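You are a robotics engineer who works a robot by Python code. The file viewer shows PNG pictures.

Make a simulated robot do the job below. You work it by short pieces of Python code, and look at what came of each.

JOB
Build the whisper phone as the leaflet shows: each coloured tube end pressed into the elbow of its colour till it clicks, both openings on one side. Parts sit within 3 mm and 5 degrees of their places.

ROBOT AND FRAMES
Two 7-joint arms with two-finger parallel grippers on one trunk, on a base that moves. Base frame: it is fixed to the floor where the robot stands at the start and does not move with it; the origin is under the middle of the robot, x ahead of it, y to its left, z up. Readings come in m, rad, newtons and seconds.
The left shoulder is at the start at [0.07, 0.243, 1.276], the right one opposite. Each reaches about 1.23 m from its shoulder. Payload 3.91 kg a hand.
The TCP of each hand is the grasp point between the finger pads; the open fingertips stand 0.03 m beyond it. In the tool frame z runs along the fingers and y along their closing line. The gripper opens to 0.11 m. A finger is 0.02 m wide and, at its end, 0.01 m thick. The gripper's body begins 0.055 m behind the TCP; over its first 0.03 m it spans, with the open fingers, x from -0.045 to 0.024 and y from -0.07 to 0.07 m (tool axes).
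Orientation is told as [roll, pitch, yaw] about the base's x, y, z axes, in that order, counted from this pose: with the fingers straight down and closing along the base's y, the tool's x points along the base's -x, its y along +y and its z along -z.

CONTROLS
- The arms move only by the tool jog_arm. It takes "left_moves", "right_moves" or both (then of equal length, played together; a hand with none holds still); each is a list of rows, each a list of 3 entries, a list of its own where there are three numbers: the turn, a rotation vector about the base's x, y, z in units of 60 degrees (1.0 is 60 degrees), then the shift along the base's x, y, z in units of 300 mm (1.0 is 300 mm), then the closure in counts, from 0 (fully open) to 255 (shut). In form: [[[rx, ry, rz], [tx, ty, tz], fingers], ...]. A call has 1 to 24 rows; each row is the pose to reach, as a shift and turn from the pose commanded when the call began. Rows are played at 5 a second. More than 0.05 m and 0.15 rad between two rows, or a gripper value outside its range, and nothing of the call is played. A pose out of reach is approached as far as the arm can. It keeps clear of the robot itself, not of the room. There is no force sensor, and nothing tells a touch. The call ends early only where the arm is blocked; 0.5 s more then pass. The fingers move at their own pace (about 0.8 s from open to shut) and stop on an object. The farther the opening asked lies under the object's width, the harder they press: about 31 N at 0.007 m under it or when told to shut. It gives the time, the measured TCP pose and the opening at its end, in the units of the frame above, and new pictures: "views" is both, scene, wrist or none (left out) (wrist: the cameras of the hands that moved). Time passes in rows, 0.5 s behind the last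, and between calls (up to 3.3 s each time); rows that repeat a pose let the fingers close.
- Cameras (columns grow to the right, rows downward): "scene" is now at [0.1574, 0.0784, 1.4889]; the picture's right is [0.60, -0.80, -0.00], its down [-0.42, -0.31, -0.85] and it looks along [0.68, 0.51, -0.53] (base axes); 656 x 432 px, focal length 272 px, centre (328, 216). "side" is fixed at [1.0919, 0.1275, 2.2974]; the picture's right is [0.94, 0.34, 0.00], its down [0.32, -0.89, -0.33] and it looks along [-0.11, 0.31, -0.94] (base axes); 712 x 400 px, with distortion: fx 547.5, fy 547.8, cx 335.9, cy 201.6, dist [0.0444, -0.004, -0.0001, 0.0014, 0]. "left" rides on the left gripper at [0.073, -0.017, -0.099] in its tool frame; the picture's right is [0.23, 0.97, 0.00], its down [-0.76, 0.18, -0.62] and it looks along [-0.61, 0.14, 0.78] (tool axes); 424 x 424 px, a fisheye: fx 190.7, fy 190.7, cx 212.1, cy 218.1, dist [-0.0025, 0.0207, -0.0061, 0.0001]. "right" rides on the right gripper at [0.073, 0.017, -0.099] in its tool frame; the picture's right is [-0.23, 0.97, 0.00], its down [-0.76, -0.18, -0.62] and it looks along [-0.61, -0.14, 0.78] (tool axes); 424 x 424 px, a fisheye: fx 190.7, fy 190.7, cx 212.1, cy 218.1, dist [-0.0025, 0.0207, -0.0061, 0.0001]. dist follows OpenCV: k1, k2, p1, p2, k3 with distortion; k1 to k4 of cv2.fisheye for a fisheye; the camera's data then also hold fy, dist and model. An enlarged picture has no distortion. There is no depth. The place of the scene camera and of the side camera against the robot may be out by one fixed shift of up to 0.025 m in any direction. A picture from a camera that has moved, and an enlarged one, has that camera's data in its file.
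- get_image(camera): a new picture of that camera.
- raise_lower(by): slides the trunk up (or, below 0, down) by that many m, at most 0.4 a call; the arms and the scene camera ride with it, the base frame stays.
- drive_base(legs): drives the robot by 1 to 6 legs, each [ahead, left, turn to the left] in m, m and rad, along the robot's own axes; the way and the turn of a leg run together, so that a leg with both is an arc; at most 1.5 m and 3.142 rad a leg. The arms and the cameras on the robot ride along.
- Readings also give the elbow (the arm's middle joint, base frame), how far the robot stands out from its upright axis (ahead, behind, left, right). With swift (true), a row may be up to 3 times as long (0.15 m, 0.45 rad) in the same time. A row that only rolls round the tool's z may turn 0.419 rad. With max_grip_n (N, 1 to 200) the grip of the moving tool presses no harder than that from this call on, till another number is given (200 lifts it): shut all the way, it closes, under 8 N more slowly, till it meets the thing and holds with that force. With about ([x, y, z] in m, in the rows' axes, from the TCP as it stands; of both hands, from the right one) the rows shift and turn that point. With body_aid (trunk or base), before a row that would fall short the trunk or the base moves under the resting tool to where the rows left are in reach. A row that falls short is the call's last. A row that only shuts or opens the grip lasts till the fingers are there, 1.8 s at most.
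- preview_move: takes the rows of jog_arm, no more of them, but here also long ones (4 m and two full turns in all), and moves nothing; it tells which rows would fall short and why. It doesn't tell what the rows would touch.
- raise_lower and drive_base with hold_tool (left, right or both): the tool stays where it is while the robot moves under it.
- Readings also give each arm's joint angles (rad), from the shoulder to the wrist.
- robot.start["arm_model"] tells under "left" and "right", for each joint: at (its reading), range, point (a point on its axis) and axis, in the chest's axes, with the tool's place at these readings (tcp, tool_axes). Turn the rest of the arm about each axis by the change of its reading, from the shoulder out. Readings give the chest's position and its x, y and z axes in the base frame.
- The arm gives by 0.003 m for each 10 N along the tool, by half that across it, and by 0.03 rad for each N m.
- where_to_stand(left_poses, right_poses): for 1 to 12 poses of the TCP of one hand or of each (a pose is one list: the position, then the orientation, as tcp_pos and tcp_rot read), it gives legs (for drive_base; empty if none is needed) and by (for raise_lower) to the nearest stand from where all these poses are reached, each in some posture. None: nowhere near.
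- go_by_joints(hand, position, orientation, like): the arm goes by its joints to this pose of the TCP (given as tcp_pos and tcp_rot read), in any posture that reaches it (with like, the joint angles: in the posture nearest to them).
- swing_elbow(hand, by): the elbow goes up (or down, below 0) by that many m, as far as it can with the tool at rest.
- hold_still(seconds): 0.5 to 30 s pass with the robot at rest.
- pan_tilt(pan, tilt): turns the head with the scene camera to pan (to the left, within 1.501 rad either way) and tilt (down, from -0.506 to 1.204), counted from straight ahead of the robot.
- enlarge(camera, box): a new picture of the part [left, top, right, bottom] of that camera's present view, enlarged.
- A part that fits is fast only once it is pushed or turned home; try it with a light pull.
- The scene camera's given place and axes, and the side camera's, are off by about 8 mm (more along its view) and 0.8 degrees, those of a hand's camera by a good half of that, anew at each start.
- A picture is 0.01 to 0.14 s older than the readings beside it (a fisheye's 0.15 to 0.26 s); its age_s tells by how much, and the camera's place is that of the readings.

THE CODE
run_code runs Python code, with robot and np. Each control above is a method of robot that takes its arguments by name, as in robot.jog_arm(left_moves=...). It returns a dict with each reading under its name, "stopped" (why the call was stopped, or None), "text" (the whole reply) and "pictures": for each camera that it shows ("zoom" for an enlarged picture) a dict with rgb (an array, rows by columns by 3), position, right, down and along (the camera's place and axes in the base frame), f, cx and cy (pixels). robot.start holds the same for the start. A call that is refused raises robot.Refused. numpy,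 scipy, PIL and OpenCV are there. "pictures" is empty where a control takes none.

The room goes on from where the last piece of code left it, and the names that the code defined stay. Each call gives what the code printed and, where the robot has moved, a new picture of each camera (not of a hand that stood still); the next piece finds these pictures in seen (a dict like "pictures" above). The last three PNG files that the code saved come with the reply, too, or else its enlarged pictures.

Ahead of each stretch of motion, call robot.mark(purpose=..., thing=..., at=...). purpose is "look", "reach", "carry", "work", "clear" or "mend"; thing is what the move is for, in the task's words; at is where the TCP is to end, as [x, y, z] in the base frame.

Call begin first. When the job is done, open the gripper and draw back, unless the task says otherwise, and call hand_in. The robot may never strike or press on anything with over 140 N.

Request:
begin()

```text
The code runs in /workdir/runs/start0.
clock: 0.0
left_tcp_pos: [0.4619, 0.6971, 1.1043]
left_tcp_rot: [0.001, 0.002, -0.001]
left_width: 0.11
left_joint angles: [-0.457, 1.141, 0.826, 2.082, 1.365, -2.026, 0.199]
left_elbow: [0.0045, 0.7426, 1.0856]
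right_tcp_pos: [0.7318, 0.1069, 1.0196]
right_tcp_rot: [0.001, 0.004, 0.0]
right_width: 0.1102
right_joint angles: [1.246, 0.297, -1.286, 1.705, -1.866, 1.784, -1.81]
right_elbow: [0.5745, -0.3648, 1.1153]
trunk travel left (down, up): [-0.721, 0.219]
robot x, y, heading: [0.0004, -0.0019, 0.001]
stands out: [0.786, 0.27, 0.833, 0.442]
chest position: [0.0098, 0.0059, 1.2743]
chest axes: [[1.0, 0.0, -0.0073], [0.0, 1.0, -0.0046], [0.0073, 0.0046, 1.0]]
head pan, tilt: [0.639, 0.548]
at 0 s; pictures: scene, right, left, side
```

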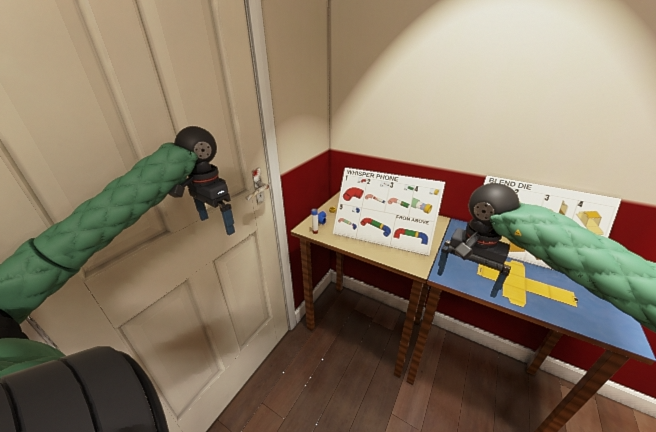

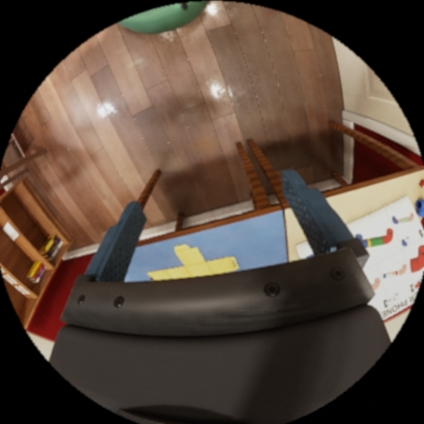

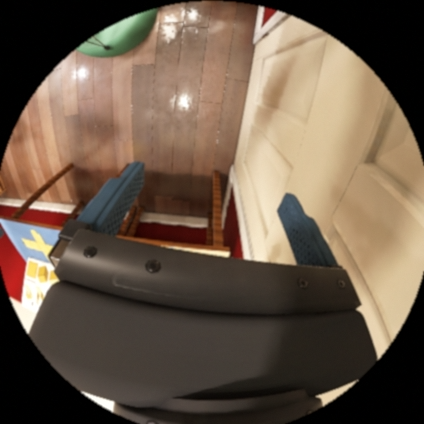

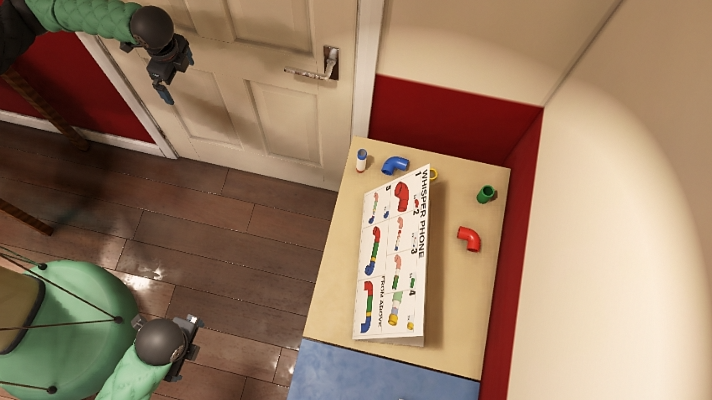

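```python
from PIL import Image
import cv2
print(robot.start.keys())
print(robot.start['arm_model'])
r=robot.enlarge(camera='scene',box=[325,160,455,260])
z=r['pictures']['zoom']; print({k:v for k,v in z.items() if k!='rgb'}, z['rgb'].shape)
Image.fromarray(z['rgb']).save('a.png')
r=robot.enlarge(camera='side',box=[340,150,460,350])
z=r['pictures']['zoom']; print({k:v for k,v in z.items() if k!='rgb'}, z['rgb'].shape)
Image.fromarray(np.rot90(z['rgb'])).save('b.png')
r=robot.enlarge(camera='side',box=[340,130,520,270])
z=r['pictures']['zoom']; print({k:v for k,v in z.items() if k!='rgb'}, z['rgb'].shape)
Image.fromarray(z['rgb']).save('c.png')
```

```text
dict_keys(['stopped', 'text', 'clock', 'left_tcp_pos', 'left_tcp_rot', 'left_width', 'left_joint angles', 'left_elbow', 'right_tcp_pos', 'right_tcp_rot', 'right_width', 'right_joint angles', 'right_elbow', 'trunk travel left (down, up)', 'robot x, y, heading', 'stands out', 'chest position', 'chest axes', 'head pan, tilt', 'pictures', 'arm_model'])
{'left': {'at': [-0.45815, 1.14179, 0.82589, 2.08253, 1.3645, -2.02563, 0.19862], 'range': [[-1.15192, 2.96706], [-0.40143, 2.56563], [-2.56563, 2.56563], [0.03491, 2.51327], [-2.86234, 2.86234], [-2.00713, 2.00713], [-3.00197, 3.00197]], 'point': [[0.0607, 0.15, 0.0019], [0.0607, 0.2366, 0.0023], [0.0313, 0.3845, -0.0578], [-0.0039, 0.7406, -0.1865], [0.1464, 0.7468, -0.1211], [0.4433, 0.6854, 0.0315], [0.4441, 0.6859, -0.0235]], 'axis': [[0.0, -1.0, -0.0046], [0.9001, 0.002, -0.4357], [0.1813, -0.9111, 0.3703], [0.393, -0.278, -0.8765], [-0.8748, 0.1808, -0.4496], [-0.1969, -0.9804, -0.0111], [-0.0135, -0.0086, 0.9999]], 'slides': [False, False, False, False, False, False, False], 'tcp': [0.4459, 0.6871, -0.1585], 'tool_axes': [[-0.9999, -0.0004, -0.0135], [-0.0005, 1.0, 0.0086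], [0.0135, 0.0086, -0.9999]]}, 'right': {'at': [1.24651, 0.29636, -1.28596, 1.70571, -1.86488, 1.7839, -1.81008], 'range': [[-1.15192, 2.96706], [-0.40143, 2.56563], [-2.56563, 2.56563], [0.03491, 2.51327], [-2.86234, 2.86234], [-2.00713, 2.00713], [-3.00197, 3.00197]], 'point': [[0.0607, -0.1617, 0.0004], [0.0607, -0.2484, 0.0001], [0.2082, -0.2955, -0.0485], [0.5653, -0.3715, -0.1551], [0.637, -0.2262, -0.1296], [0.7146, 0.0955, -0.0541], [0.7153, 0.096, -0.1091]], 'axis': [[0.0, -1.0, -0.0046], [-0.3117, 0.0043, -0.9502], [0.9088, -0.2907, -0.2995], [0.2211, -0.2731, 0.9362], [0.2284, 0.9478, 0.2225], [-0.9715, 0.2367, -0.0111], [0.0135, 0.0084, -0.9999]], 'slides': [False, False, False, False, False, False, False], 'tcp': [0.7171, 0.0971, -0.2441], 'tool_axes': [[-0.9999, -0.0002, -0.0135], [-0.0003, 1.0, 0.0084], [0.0135, 0.0084, -0.9999]]}}
{'position': array([0.1574, 0.0784, 1.4889]), 'right': array([ 5.958e-01, -8.031e-01, -6.000e-04]), 'down': array([-0.4243, -0.3141, -0.8493]), 'along': array([ 0.6819,  0.5063, -0.5279]), 'f': 1175.9, 'cx': 60.2, 'cy': 241.9, 'age_s': 0.04} (432, 656, 3)
{'position': array([1.0919, 0.1275, 2.2974]), 'right': array([0.9421, 0.3354, 0.    ]), 'down': array([ 0.3164, -0.8887, -0.3318]), 'along': array([-0.1113,  0.3126, -0.9434]), 'f': 1092.1, 'cx': 228.6, 'cy': 102.8, 'age_s': 0.06} (398, 712, 3)
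{'position': array([1.0919, 0.1275, 2.2974]), 'right': array([0.9421, 0.3354, 0.    ]), 'down': array([ 0.3164, -0.8887, -0.3318]), 'along': array([-0.1113,  0.3126, -0.9434]), 'f': 1556.5, 'cx': 90.0, 'cy': 203.2, 'age_s': 0.06} (398, 712, 3)
at 0 s; pictures: a.png, b.png, c.png
```

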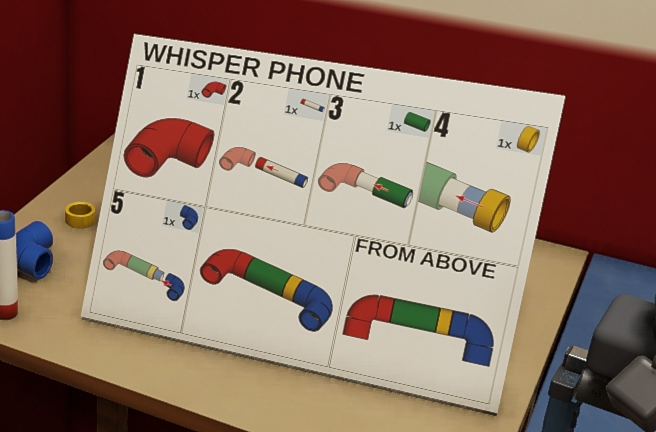

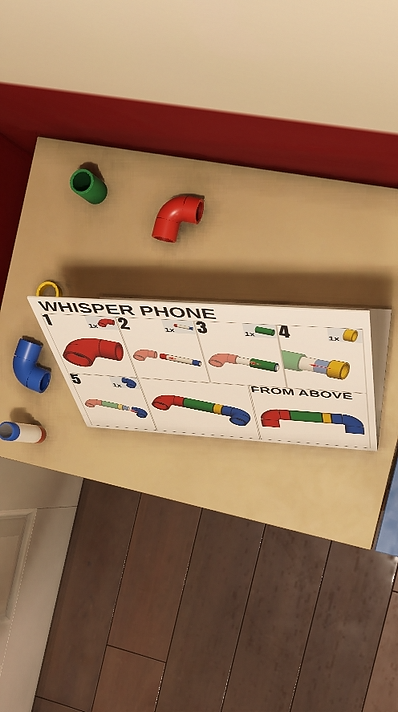

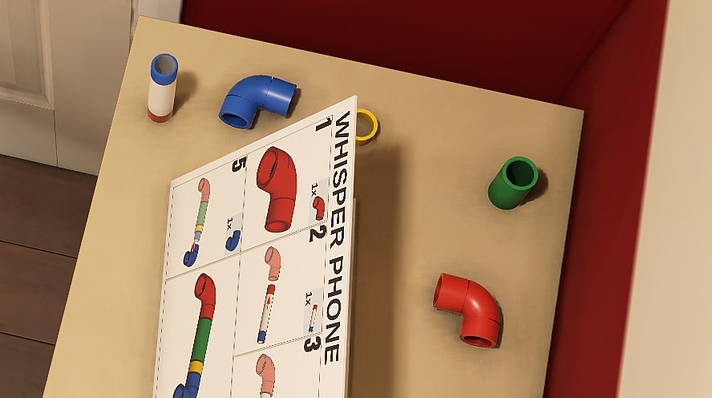

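```python
def zoom(cam,box,name=None,rot=0):
    r=robot.enlarge(camera=cam,box=box)
    z=r['pictures']['zoom']
    if name: Image.fromarray(np.rot90(z['rgb'],rot)).save(name)
    return z
zoom('scene',[335,170,395,215],'a.png')
zoom('scene',[385,175,445,220],'b.png')
zoom('scene',[330,200,435,256],'c.png')
```

```text
at 0 s; pictures: a.png, b.png, c.png
```

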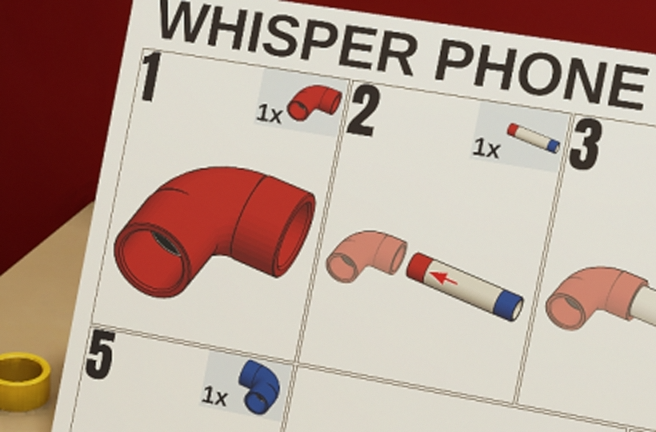

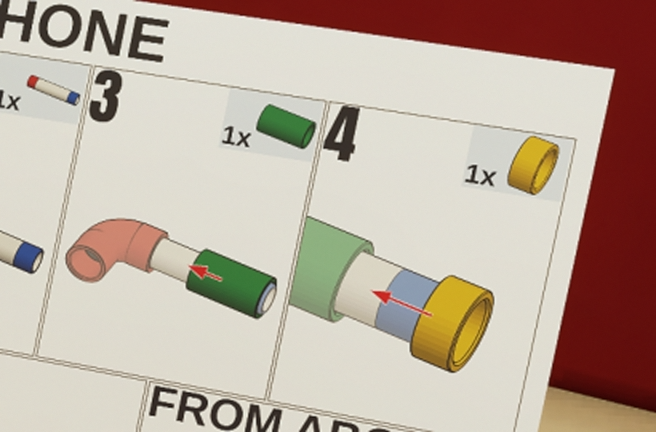

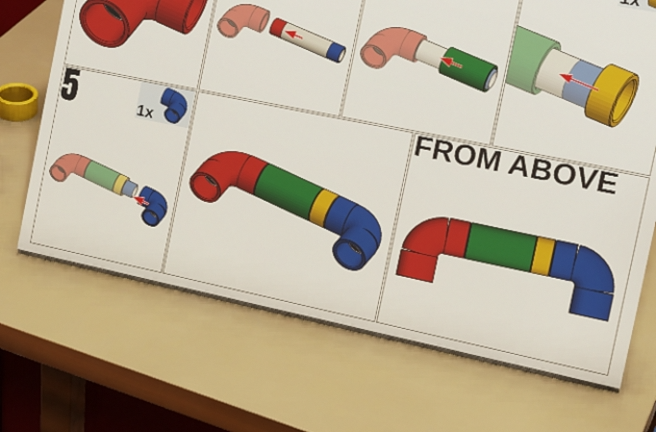

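```python
Z={}
Z['s1']=zoom('side',[345,140,445,190],'a.png')
Z['s2']=zoom('side',[435,175,515,260],'b.png')
Z['c1']=zoom('scene',[290,190,360,245],'c.png')
for k,z in Z.items(): print(k,{k:v for k,v in z.items() if k!='rgb'})
```

```text
s1 {'position': array([1.0919, 0.1275, 2.2974]), 'right': array([0.9421, 0.3354, 0.    ]), 'down': array([ 0.3164, -0.8887, -0.3318]), 'along': array([-0.1113,  0.3126, -0.9434]), 'f': 3910.1, 'cx': -65.1, 'cy': 459.6, 'age_s': 0.06}
s2 {'position': array([1.0919, 0.1275, 2.2974]), 'right': array([0.9421, 0.3354, 0.    ]), 'down': array([ 0.3164, -0.8887, -0.3318]), 'along': array([-0.1113,  0.3126, -0.9434]), 'f': 2569.6, 'cx': -293.8, 'cy': 124.3, 'age_s': 0.06}
c1 {'position': array([0.1574, 0.0784, 1.4889]), 'right': array([ 5.958e-01, -8.031e-01, -6.000e-04]), 'down': array([-0.4243, -0.3141, -0.8493]), 'along': array([ 0.6819,  0.5063, -0.5279]), 'f': 2138.0, 'cx': 351.6, 'cy': 204.2, 'age_s': 0.04}
at 0 s; pictures: a.png, b.png, c.png
```

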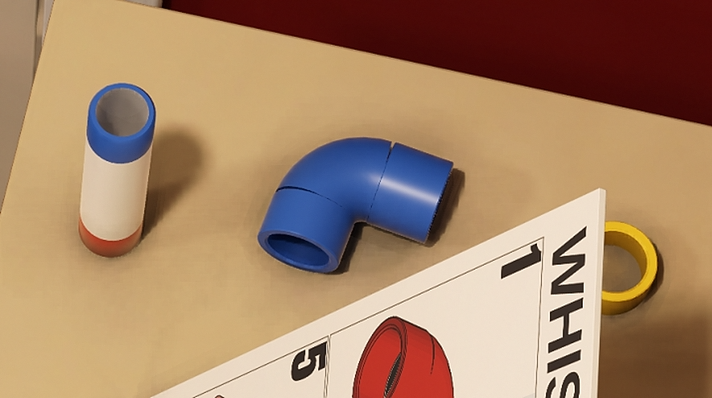

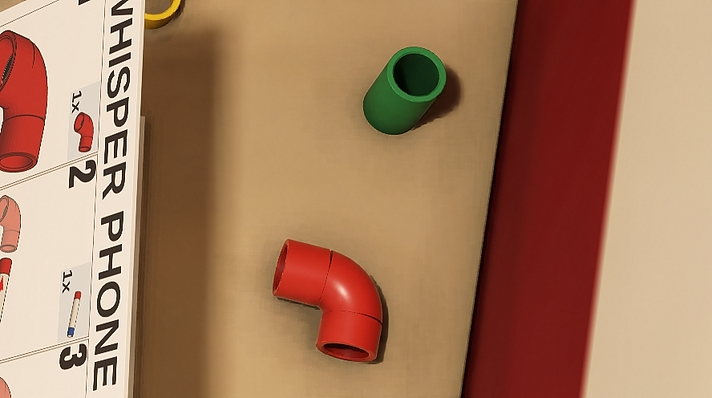

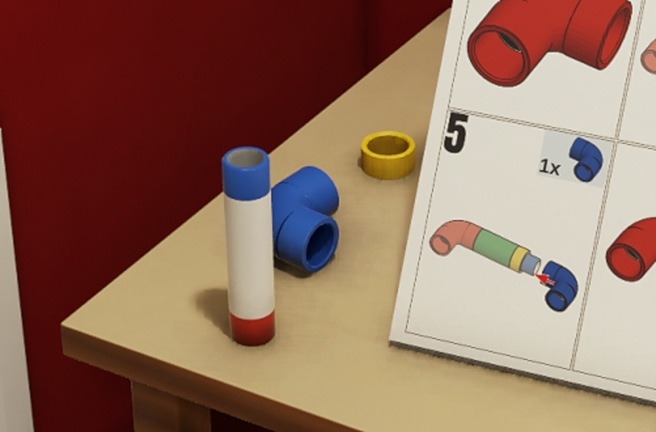

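```python
def ray(p,u,v):
    if 'dist' in p and p.get('dist') is not None:
        K=np.array([[p['f'],0,p['cx']],[0,p.get('fy',p['f']),p['cy']],[0,0,1.]])
        pts=np.array([[[u,v]]],float)
        if 'fish' in str(p.get('model','')):
            xy=cv2.fisheye.undistortPoints(pts,K,np.array(p['dist'],float))[0,0]
        else:
            xy=cv2.undistortPoints(pts,K,np.array(p['dist'],float))[0,0]
    else:
        xy=np.array([(u-p['cx'])/p['f'],(v-p['cy'])/p['f']])
    d=xy[0]*np.array(p['right'])+xy[1]*np.array(p['down'])+np.array(p['along'])
    return np.array(p['position'],float),d/np.linalg.norm(d)
def tri(*rs):
    A=np.zeros((3,3));b=np.zeros(3)
    for o,d in rs:
        M=np.eye(3)-np.outer(d,d);A+=M;b+=M@o
    x=np.linalg.solve(A,b)
    return x,[np.linalg.norm(np.cross(x-o,d)) for o,d in rs]
def onz(p,u,v,z):
    o,d=ray(p,u,v); return o+d*(z-o[2])/d[2]
def proj(p,X):
    X=np.atleast_2d(np.array(X,float))-np.array(p['position'])
    c=np.stack([X@np.array(p['right']),X@np.array(p['down']),X@np.array(p['along'])],1)
    if p.get('dist') is not None:
        K=np.array([[p['f'],0,p['cx']],[0,p.get('fy',p['f']),p['cy']],[0,0,1.]])
        if 'fish' in str(p.get('model','')):
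            return cv2.fisheye.projectPoints(c[:,None,:],np.zeros(3),np.zeros(3),K,np.array(p['dist'],float))[0][:,0]
        return cv2.projectPoints(c,np.zeros(3),np.zeros(3),K,np.array(p['dist'],float))[0][:,0]
    return np.stack([p['cx']+p['f']*c[:,0]/c[:,2],p['cy']+p['f']*c[:,1]/c[:,2]],1)
np.set_printoptions(precision=4,suppress=True,linewidth=150)
print('tube top',tri(ray(Z['s1'],122,110),ray(Z['c1'],245,157)))
print('tube bot',tri(ray(Z['s1'],109,229),ray(Z['c1'],253,333)))
print('ring top',tri(ray(Z['s1'],615,264),ray(Z['c1'],388,145)))
print('table corner',tri(ray(Z['s1'],58,-3),ray(Z['c1'],62,322)))
print('blue open',tri(ray(Z['s1'],297,251),ray(Z['c1'],320,245)))
for k,p in robot.start['pictures'].items(): print(k,{k:v for k,v in p.items() if k!='rgb'})
```

```text
tube top (array([0.9492, 0.751 , 0.8806]), [np.float64(0.009115263576125155), np.float64(0.009115263576124914)])
tube bot (array([0.9493, 0.7499, 0.7603]), [np.float64(0.009686880192690048), np.float64(0.009686880192689862)])
ring top (array([1.1555, 0.8   , 0.7748]), [np.float64(0.00964379275537957), np.float64(0.009643792755379556)])
table corner (array([0.8928, 0.8488, 0.7579]), [np.float64(0.007884314787825477), np.float64(0.007884314787825537)])
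blue open (array([1.0282, 0.7599, 0.7773]), [np.float64(0.009610362961160064), np.float64(0.00961036296116029)])
scene {'position': array([0.1574, 0.0784, 1.4889]), 'right': array([ 0.5958, -0.8031, -0.0006]), 'down': array([-0.4243, -0.3141, -0.8493]), 'along': array([ 0.6819,  0.5063, -0.5279]), 'f': 272.2, 'cx': 328.0, 'cy': 216.0, 'age_s': 0.04}
right {'position': array([0.6584, 0.124 , 1.118 ]), 'right': array([ 0.2257,  0.9742, -0.0009]), 'down': array([ 0.7628, -0.1762,  0.6221]), 'along': array([ 0.6059, -0.1411, -0.7829]), 'f': 190.7, 'cx': 212.1, 'cy': 218.1, 'fy': 190.7, 'dist': array([-0.0025,  0.0207, -0.0061,  0.0001]), 'model': 'fisheye', 'age_s': 0.235}
left {'position': array([0.388 , 0.68  , 1.2014]), 'right': array([-0.228 ,  0.9737,  0.0002]), 'down': array([0.7623, 0.1784, 0.6221]), 'along': array([ 0.6057,  0.142 , -0.7829]), 'f': 190.7, 'cx': 212.1, 'cy': 218.1, 'fy': 190.7, 'dist': array([-0.0025,  0.0207, -0.0061,  0.0001]), 'model': 'fisheye', 'age_s': 0.229}
side {'position': array([1.0919, 0.1275, 2.2974]), 'right': array([0.9421, 0.3354, 0.    ]), 'down': array([ 0.3164, -0.8887, -0.3318]), 'along': array([-0.1113,  0.3126, -0.9434]), 'f': 547.5, 'cx': 335.9, 'cy': 201.6, 'fy': 547.8, 'dist': array([ 0.0444, -0.004 , -0.0001,  0.0014,  0.    ]), 'model': 'radial', 'age_s': 0.06}
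at 0 s; pictures: none, as the robot has not moved
```

```python
S=robot.start['pictures']['side']; C=robot.start['pictures']['scene']
zt=0.757
for n,(u,v) in dict(c_nl=(353,137),c_fl=(510,168),c_fr=(479,380),c_nr=(303,338)).items(): print(n,onz(S,u,v,zt))
print('leaflet TL',tri(ray(S,430,164),ray(C,345.5,168)))
print('leaflet TR',tri(ray(S,423,336),ray(C,445.5,182)))
print('leaflet BL',tri(ray(S,364,194),ray(C,333,233.5)))
print('leaflet BR',tri(ray(S,353,338),ray(C,429.5,255)))
print('green top',onz(Z['s2'],418,73,zt+0.06), 'bot',onz(Z['s2'],389,108,zt))
print('red A',onz(Z['s2'],282,267,zt+0.018),'red B',onz(Z['s2'],346,351,zt+0.018))
print('blue A',onz(Z['s1'],297,251,zt+0.018),'blue B',onz(Z['s1'],440,203,zt+0.018))
print('ring',onz(Z['s1'],615,264,zt+0.016))
print('tube',onz(Z['s1'],109,229,zt))
print('handle',tri(ray(S,285,69),ray(C,250,199)))
Z['s3']=zoom('side',[445,215,495,260],'a.png')
Z['s4']=zoom('side',[375,148,420,182],'b.png')
Z['s5']=zoom('side',[465,178,510,212],'c.png')
```

```text
c_nl [0.8889 0.8562 0.757 ]
c_fl [1.3709 0.9165 0.757 ]
c_fr [1.4364 0.2923 0.757 ]
c_nr [0.9578 0.2353 0.757 ]
leaflet TL (array([1.1343, 0.7141, 1.026 ]), [np.float64(0.008315533393395776), np.float64(0.00831553339339598)])
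leaflet TR (array([1.2353, 0.3029, 1.0308]), [np.float64(0.008298397160833356), np.float64(0.00829839716083329)])
leaflet BL (array([0.9854, 0.6759, 0.7648]), [np.float64(0.010022729259180027), np.float64(0.010022729259179857)])
leaflet BR (array([1.088 , 0.2684, 0.7719]), [np.float64(0.011305456032717204), np.float64(0.0113054560327172)])
green top [1.3184 0.7964 0.817 ] bot [1.3161 0.7941 0.757 ]
red A [1.2777 0.6631 0.775 ] red B [1.3285 0.6248 0.775 ]
blue A [1.0246 0.7707 0.775 ] blue B [1.0748 0.8118 0.775 ]
ring [1.1523 0.8107 0.773 ]
tube [0.9451 0.761  0.757 ]
handle (array([0.6928, 0.8494, 1.0178]), [np.float64(0.013281385425301809), np.float64(0.013281385425301457)])
at 0 s; pictures: a.png, b.png, c.png
```

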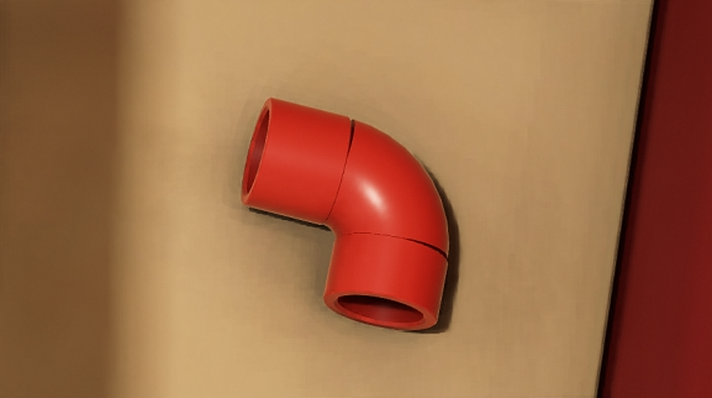

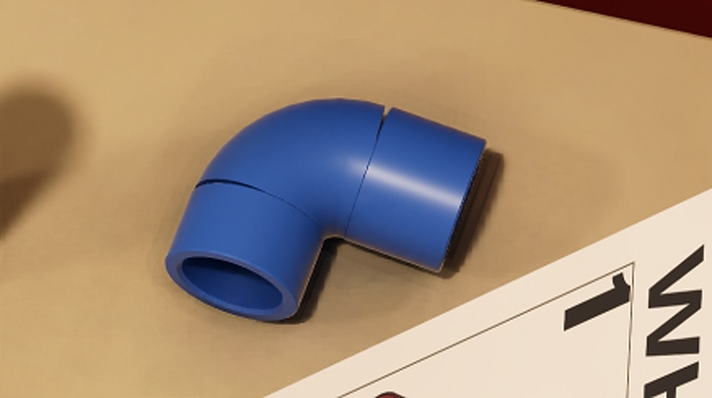

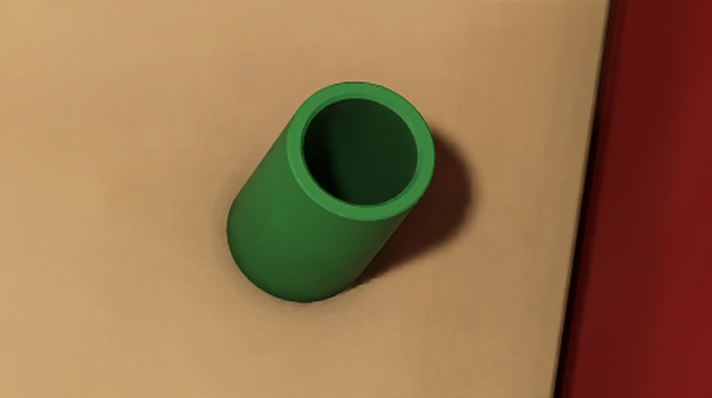

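```python
Z['h1']=zoom('side',[110,0,230,115],'a.png')
Z['h2']=zoom('scene',[425,170,545,305],'b.png')
z=zoom('scene',[325,160,455,260])
src=np.float32([[134,35],[565,96],[498,411],[82,317]])
W,H=1260,891
M=cv2.getPerspectiveTransform(src,np.float32([[0,0],[W,0],[W,H],[0,H]]))
# mosaic of sharper tiles
acc=np.zeros((H,W,3));wt=np.zeros((H,W,1))
Kz=np.array([[z['f'],0,z['cx']],[0,z['f'],z['cy']],[0,0,1]])
for box in ([325,160,400,215],[380,165,455,220],[325,200,400,255],[375,205,450,260]):
    t=zoom('scene',box)
    Kt=np.array([[t['f'],0,t['cx']],[0,t['f'],t['cy']],[0,0,1]])
    Mt=M@Kz@np.linalg.inv(Kt)
    acc+=cv2.warpPerspective(t['rgb'].astype(np.float32),Mt,(W,H),flags=cv2.INTER_LINEAR)
    wt+=cv2.warpPerspective(np.ones(t['rgb'].shape[:2],np.float32),Mt,(W,H))[...,None]
Image.fromarray(np.clip(acc/np.maximum(wt,1e-3),0,255).astype(np.uint8)).save('c.png')
print(robot.preview_move(right_moves=[[[0,0,0],[0.1,0,0.1],0]]))
```

```text
{'stopped': None, 'text': 'every row is in reach', 'every row is in reach': '', 'pictures': {}}
at 0 s; pictures: scene, side, a.png, b.png, c.png
```

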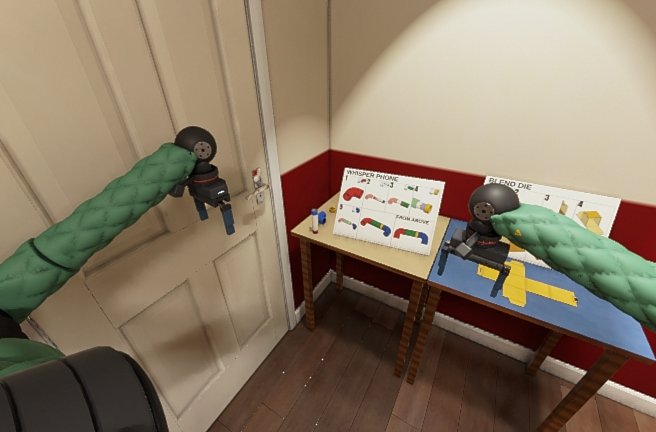

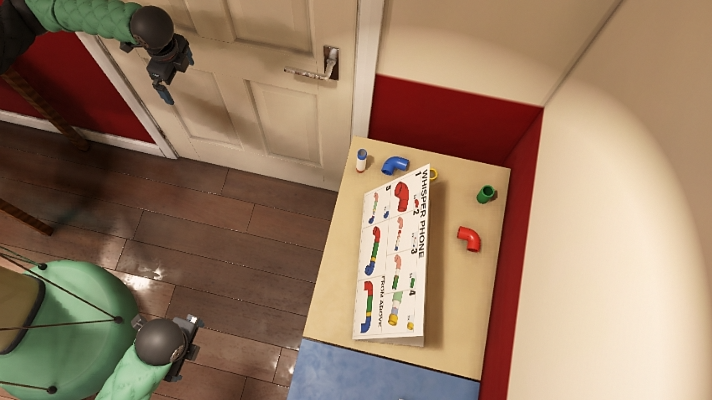

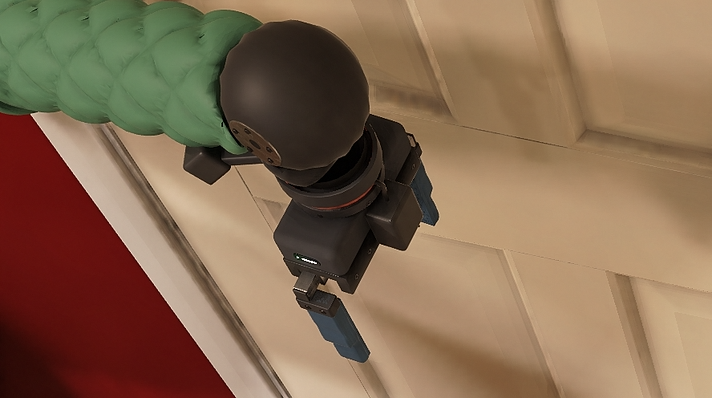

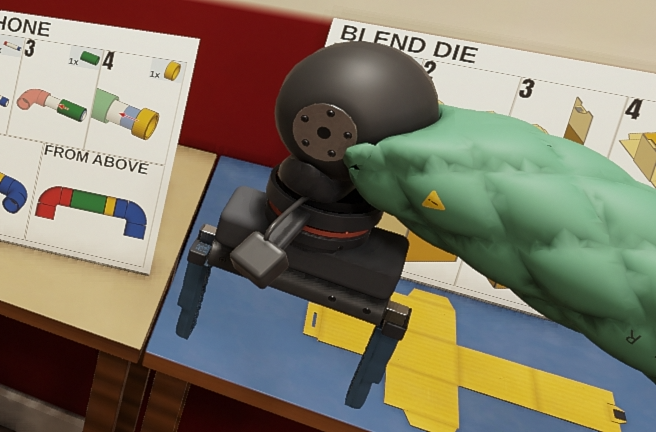

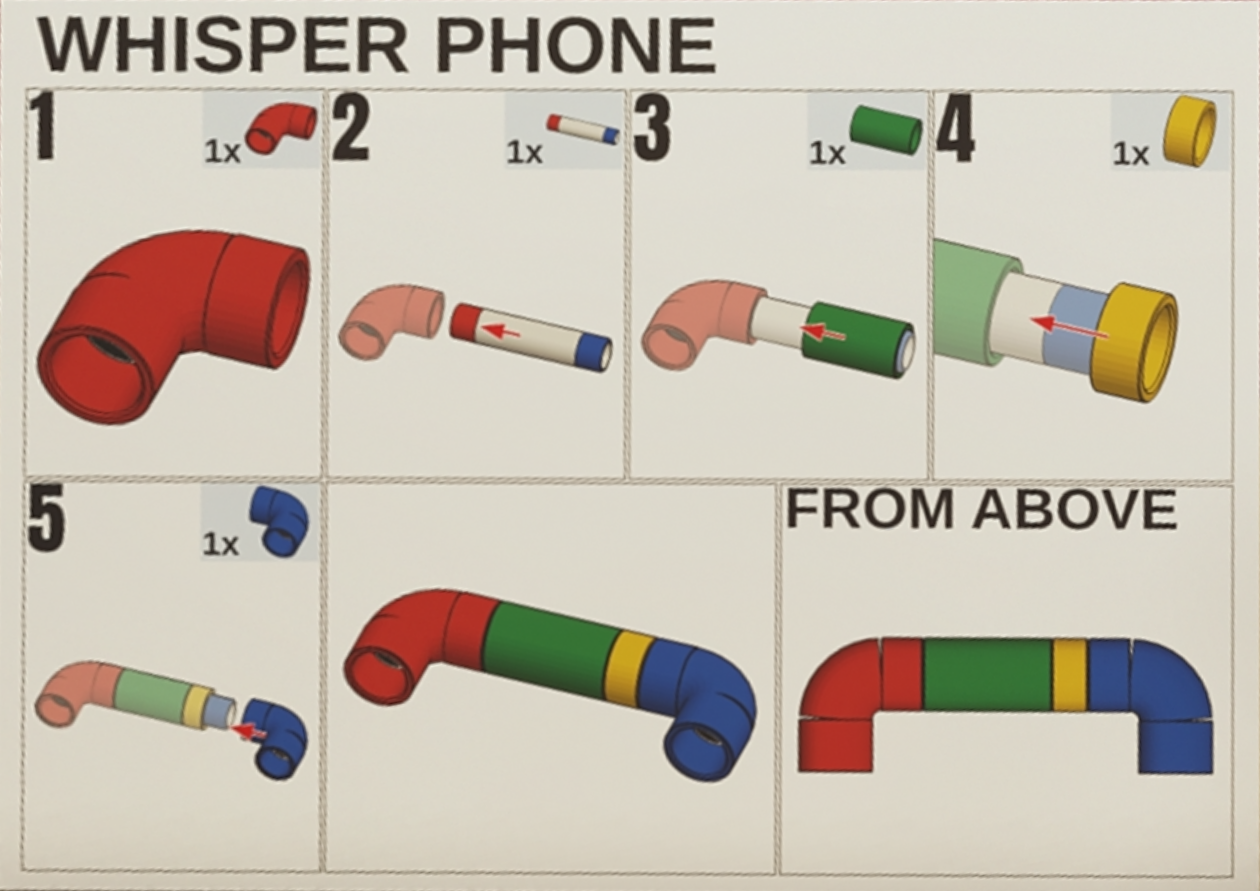

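```python
def ortho(p,c,z,half=0.06,res=0.00015):
    n=int(2*half/res)
    xs=c[0]-half+np.arange(n)*res; ys=c[1]+half-np.arange(n)*res
    X,Y=np.meshgrid(xs,ys)
    uv=proj(p,np.stack([X.ravel(),Y.ravel(),np.full(X.size,z)],1)).reshape(n,n,2).astype(np.float32)
    return cv2.remap(p['rgb'],uv[...,0],uv[...,1],cv2.INTER_CUBIC)
Image.fromarray(ortho(Z['s3'],(1.31,0.655),zt+0.018)).save('a.png')
Image.fromarray(ortho(Z['s4'],(1.04,0.795),zt+0.018)).save('b.png')
Z['c2']=zoom('scene',[305,200,340,228],'c.png')
```

```text
at 0 s; pictures: a.png, b.png, c.png
```

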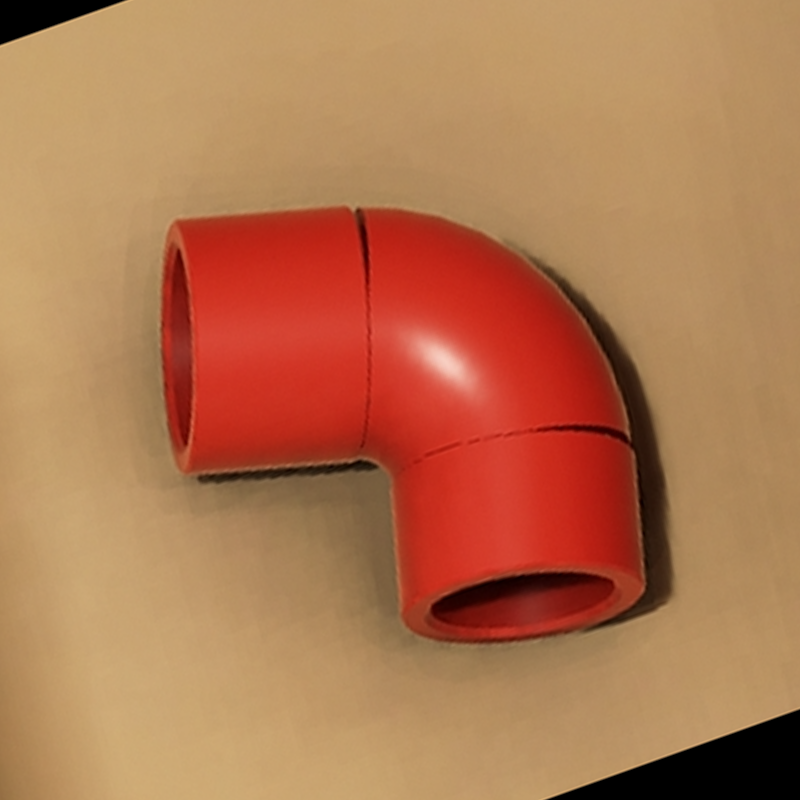

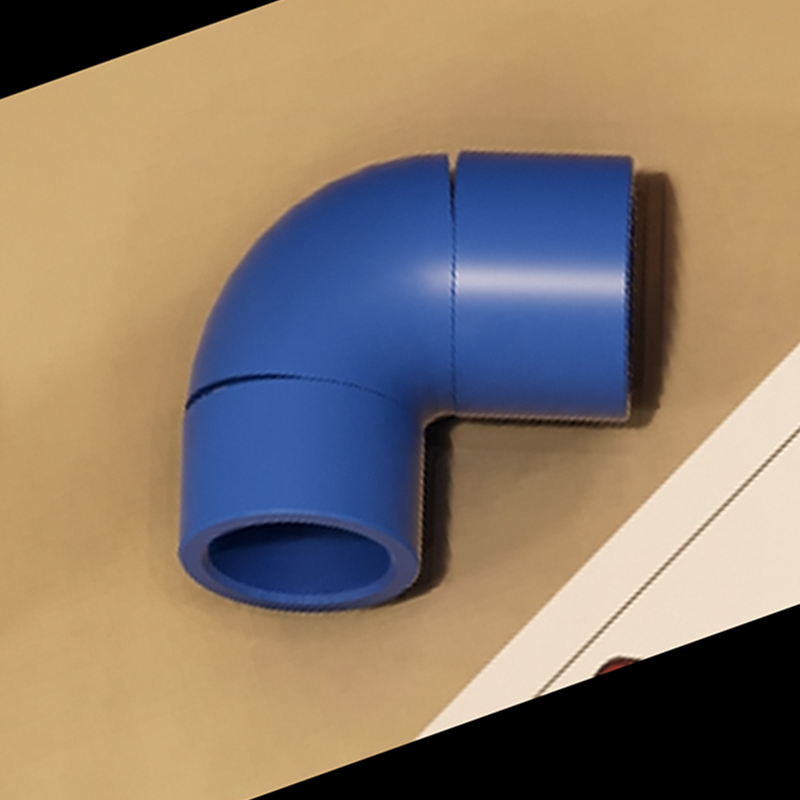

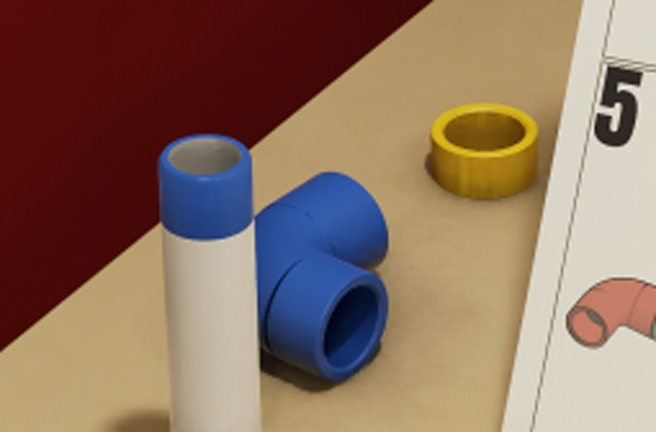

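```python
Z['w1']=zoom('side',[330,50,570,200],'a.png')
Z['w2']=zoom('scene',[235,130,375,260],'b.png')
Z['w3']=zoom('side',[335,290,495,400],'c.png')
from scipy.spatial.transform import Rotation as Rot
R0=np.diag([-1.,1,-1])
def rpy2R(r): return Rot.from_euler('xyz',r).as_matrix()@R0
def R2rpy(R): return Rot.from_matrix(R@R0.T).as_euler('xyz')
st=robot.start
for h in ('left','right'):
    m=st['arm_model'][h]
    A=np.array(st['chest axes']).T
    print(h,np.array(st['chest position'])+A@np.array(m['tcp']),st[h+'_tcp_pos'], (A@np.array(m['tool_axes']).T).round(3).tolist())
    p=st['pictures'][h]; R=rpy2R(st[h+'_tcp_rot'])
    print(R.T@(p['position']-np.array(st[h+'_tcp_pos'])),R.T@p['right'],R.T@p['down'],R.T@p['along'])
```

```text
left [0.4545 0.6923 1.1094] [0.4619, 0.6971, 1.1043] [[-1.0, -0.0, 0.006], [-0.0, 1.0, 0.004], [-0.006, 0.004, -1.0]]
[ 0.0741 -0.0171 -0.097 ] [0.229  0.9735 0.0012] [-0.7609  0.1798 -0.6234] [-0.6071  0.1418  0.7818]
right [0.7251 0.1019 1.0245] [0.7318, 0.1069, 1.0196] [[-1.0, -0.0, 0.006], [-0.0, 1.0, 0.004], [-0.006, 0.004, -1.0]]
[ 0.0738  0.0172 -0.0981] [-0.2257  0.9742  0.001 ] [-0.7603 -0.1756 -0.6253] [-0.609  -0.1419  0.7803]
at 0 s; pictures: a.png, b.png, c.png
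```

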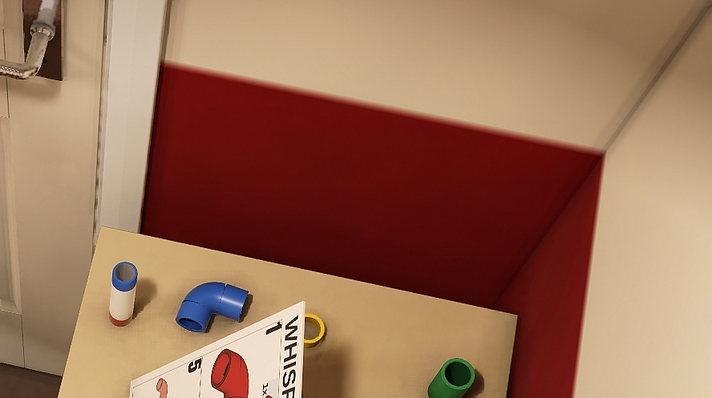

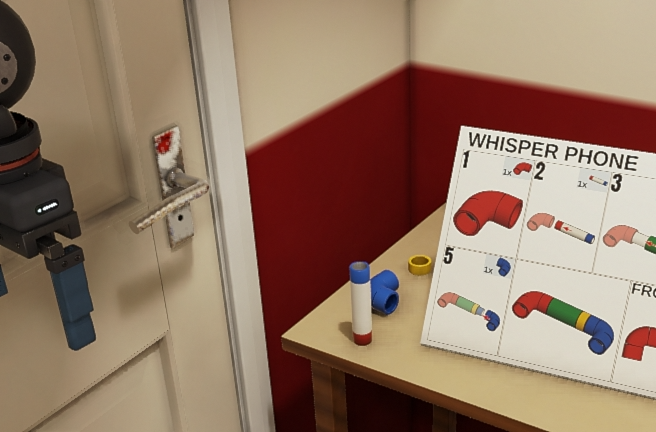

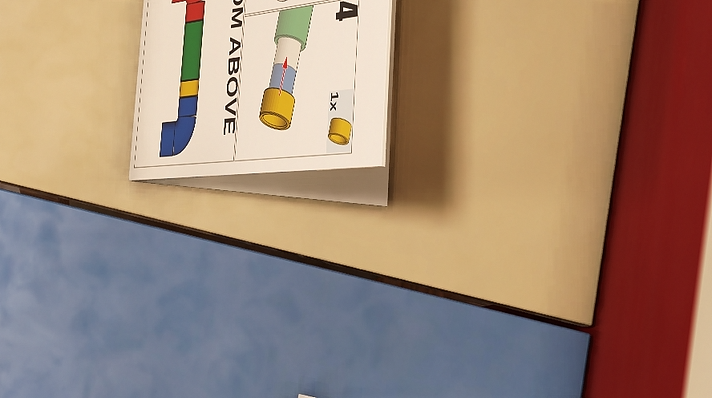

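```python
print('corner',tri(ray(Z['w1'],604,153),ray(Z['w2'],410,63)))
print('frame/wall',tri(ray(Z['w1'],164,62),ray(Z['w2'],246,153)))
print('table nl',tri(ray(Z['w1'],102,227),ray(Z['w2'],282,337)))
print('handle knee',tri(ray(Z['w1'],30,72),ray(Z['w2'],203,186)))
print('leaf TL',tri(ray(Z['w1'],304,301),ray(Z['w2'],461,126)))
print('leaf BL',tri(ray(Z['w1'],130,381),ray(Z['w2'],421,343)))
print('foot R',onz(Z['w3'],388,206,zt),onz(Z['w3'],130,180,zt))
zc=1.08
for z in (1.0,1.05,1.1):
    print(z,onz(S,543,107,z),onz(S,509,399,z),onz(S,376,74,z))
for n,(u,v) in dict(a=(0,118),b=(176,158),c=(338,191)).items(): print('floor',n,onz(S,u,v,0))
# where the hands appear vs. readings
print('L ball',tri(ray(Z['h1'],295,94),ray(C,196,145)), np.array(st['left_tcp_pos'])+[0,0,0.19])
print('R ball',tri(ray(Z['h2'],358,116),ray(S,159,342)), np.array(st['right_tcp_pos'])+[0,0,0.19])
print('ball r',74/Z['h1']['f']*((np.array([0.462,0.697,1.294])-S['position'])@S['along']))
for k,v in dict(a=(140,318),b=(45,262)).items(): print(onz(S,*v,0.2))
```

```text
corner (array([1.372 , 0.9792, 1.0018]), [np.float64(0.010255078410483167), np.float64(0.01025507841048332)])
frame/wall (array([0.9273, 0.927 , 1.0066]), [np.float64(0.01204911110569392), np.float64(0.012049111105694087)])
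table nl (array([0.8933, 0.8516, 0.7551]), [np.float64(0.00971499104031536), np.float64(0.009714991040315124)])
handle knee (array([0.8032, 0.8675, 1.0199]), [np.float64(0.007226134014598666), np.float64(0.007226134014599023)])
leaf TL (array([1.1329, 0.7152, 1.0263]), [np.float64(0.007766503014277134), np.float64(0.007766503014276775)])
leaf BL (array([0.9855, 0.676 , 0.7664]), [np.float64(0.010054335328647038), np.float64(0.010054335328646859)])
foot R [1.275 0.324 0.757] [1.0865 0.277  0.757 ]
1.0 [1.3665 0.9916 1.    ] [1.4536 0.2503 1.    ] [0.9181 0.9414 1.    ]
1.05 [1.3559 0.9583 1.05  ] [1.4396 0.2456 1.05  ] [0.9248 0.91   1.05  ]
1.1 [1.3453 0.925  1.1   ] [1.4257 0.2409 1.1   ] [0.9315 0.8787 1.1   ]
floor a [-0.782  0.753  0.   ]
floor b [0.0628 0.8425 0.    ]
floor c [ 0.8128  0.9393 -0.    ]
L ball (array([0.4718, 0.6966, 1.2993]), [np.float64(0.00495574912760886), np.float64(0.004955749127608636)]) [0.4619 0.6971 1.2943]
R ball (array([0.741, 0.099, 1.215]), [np.float64(0.0058874946112565055), np.float64(0.005887494611256517)]) [0.7318 0.1069 1.2096]
ball r 0.04635149607843138
[0.3062 0.1392 0.2   ]
[-0.1334  0.2115  0.2   ]
at 0 s; pictures: none, as the robot has not moved
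```

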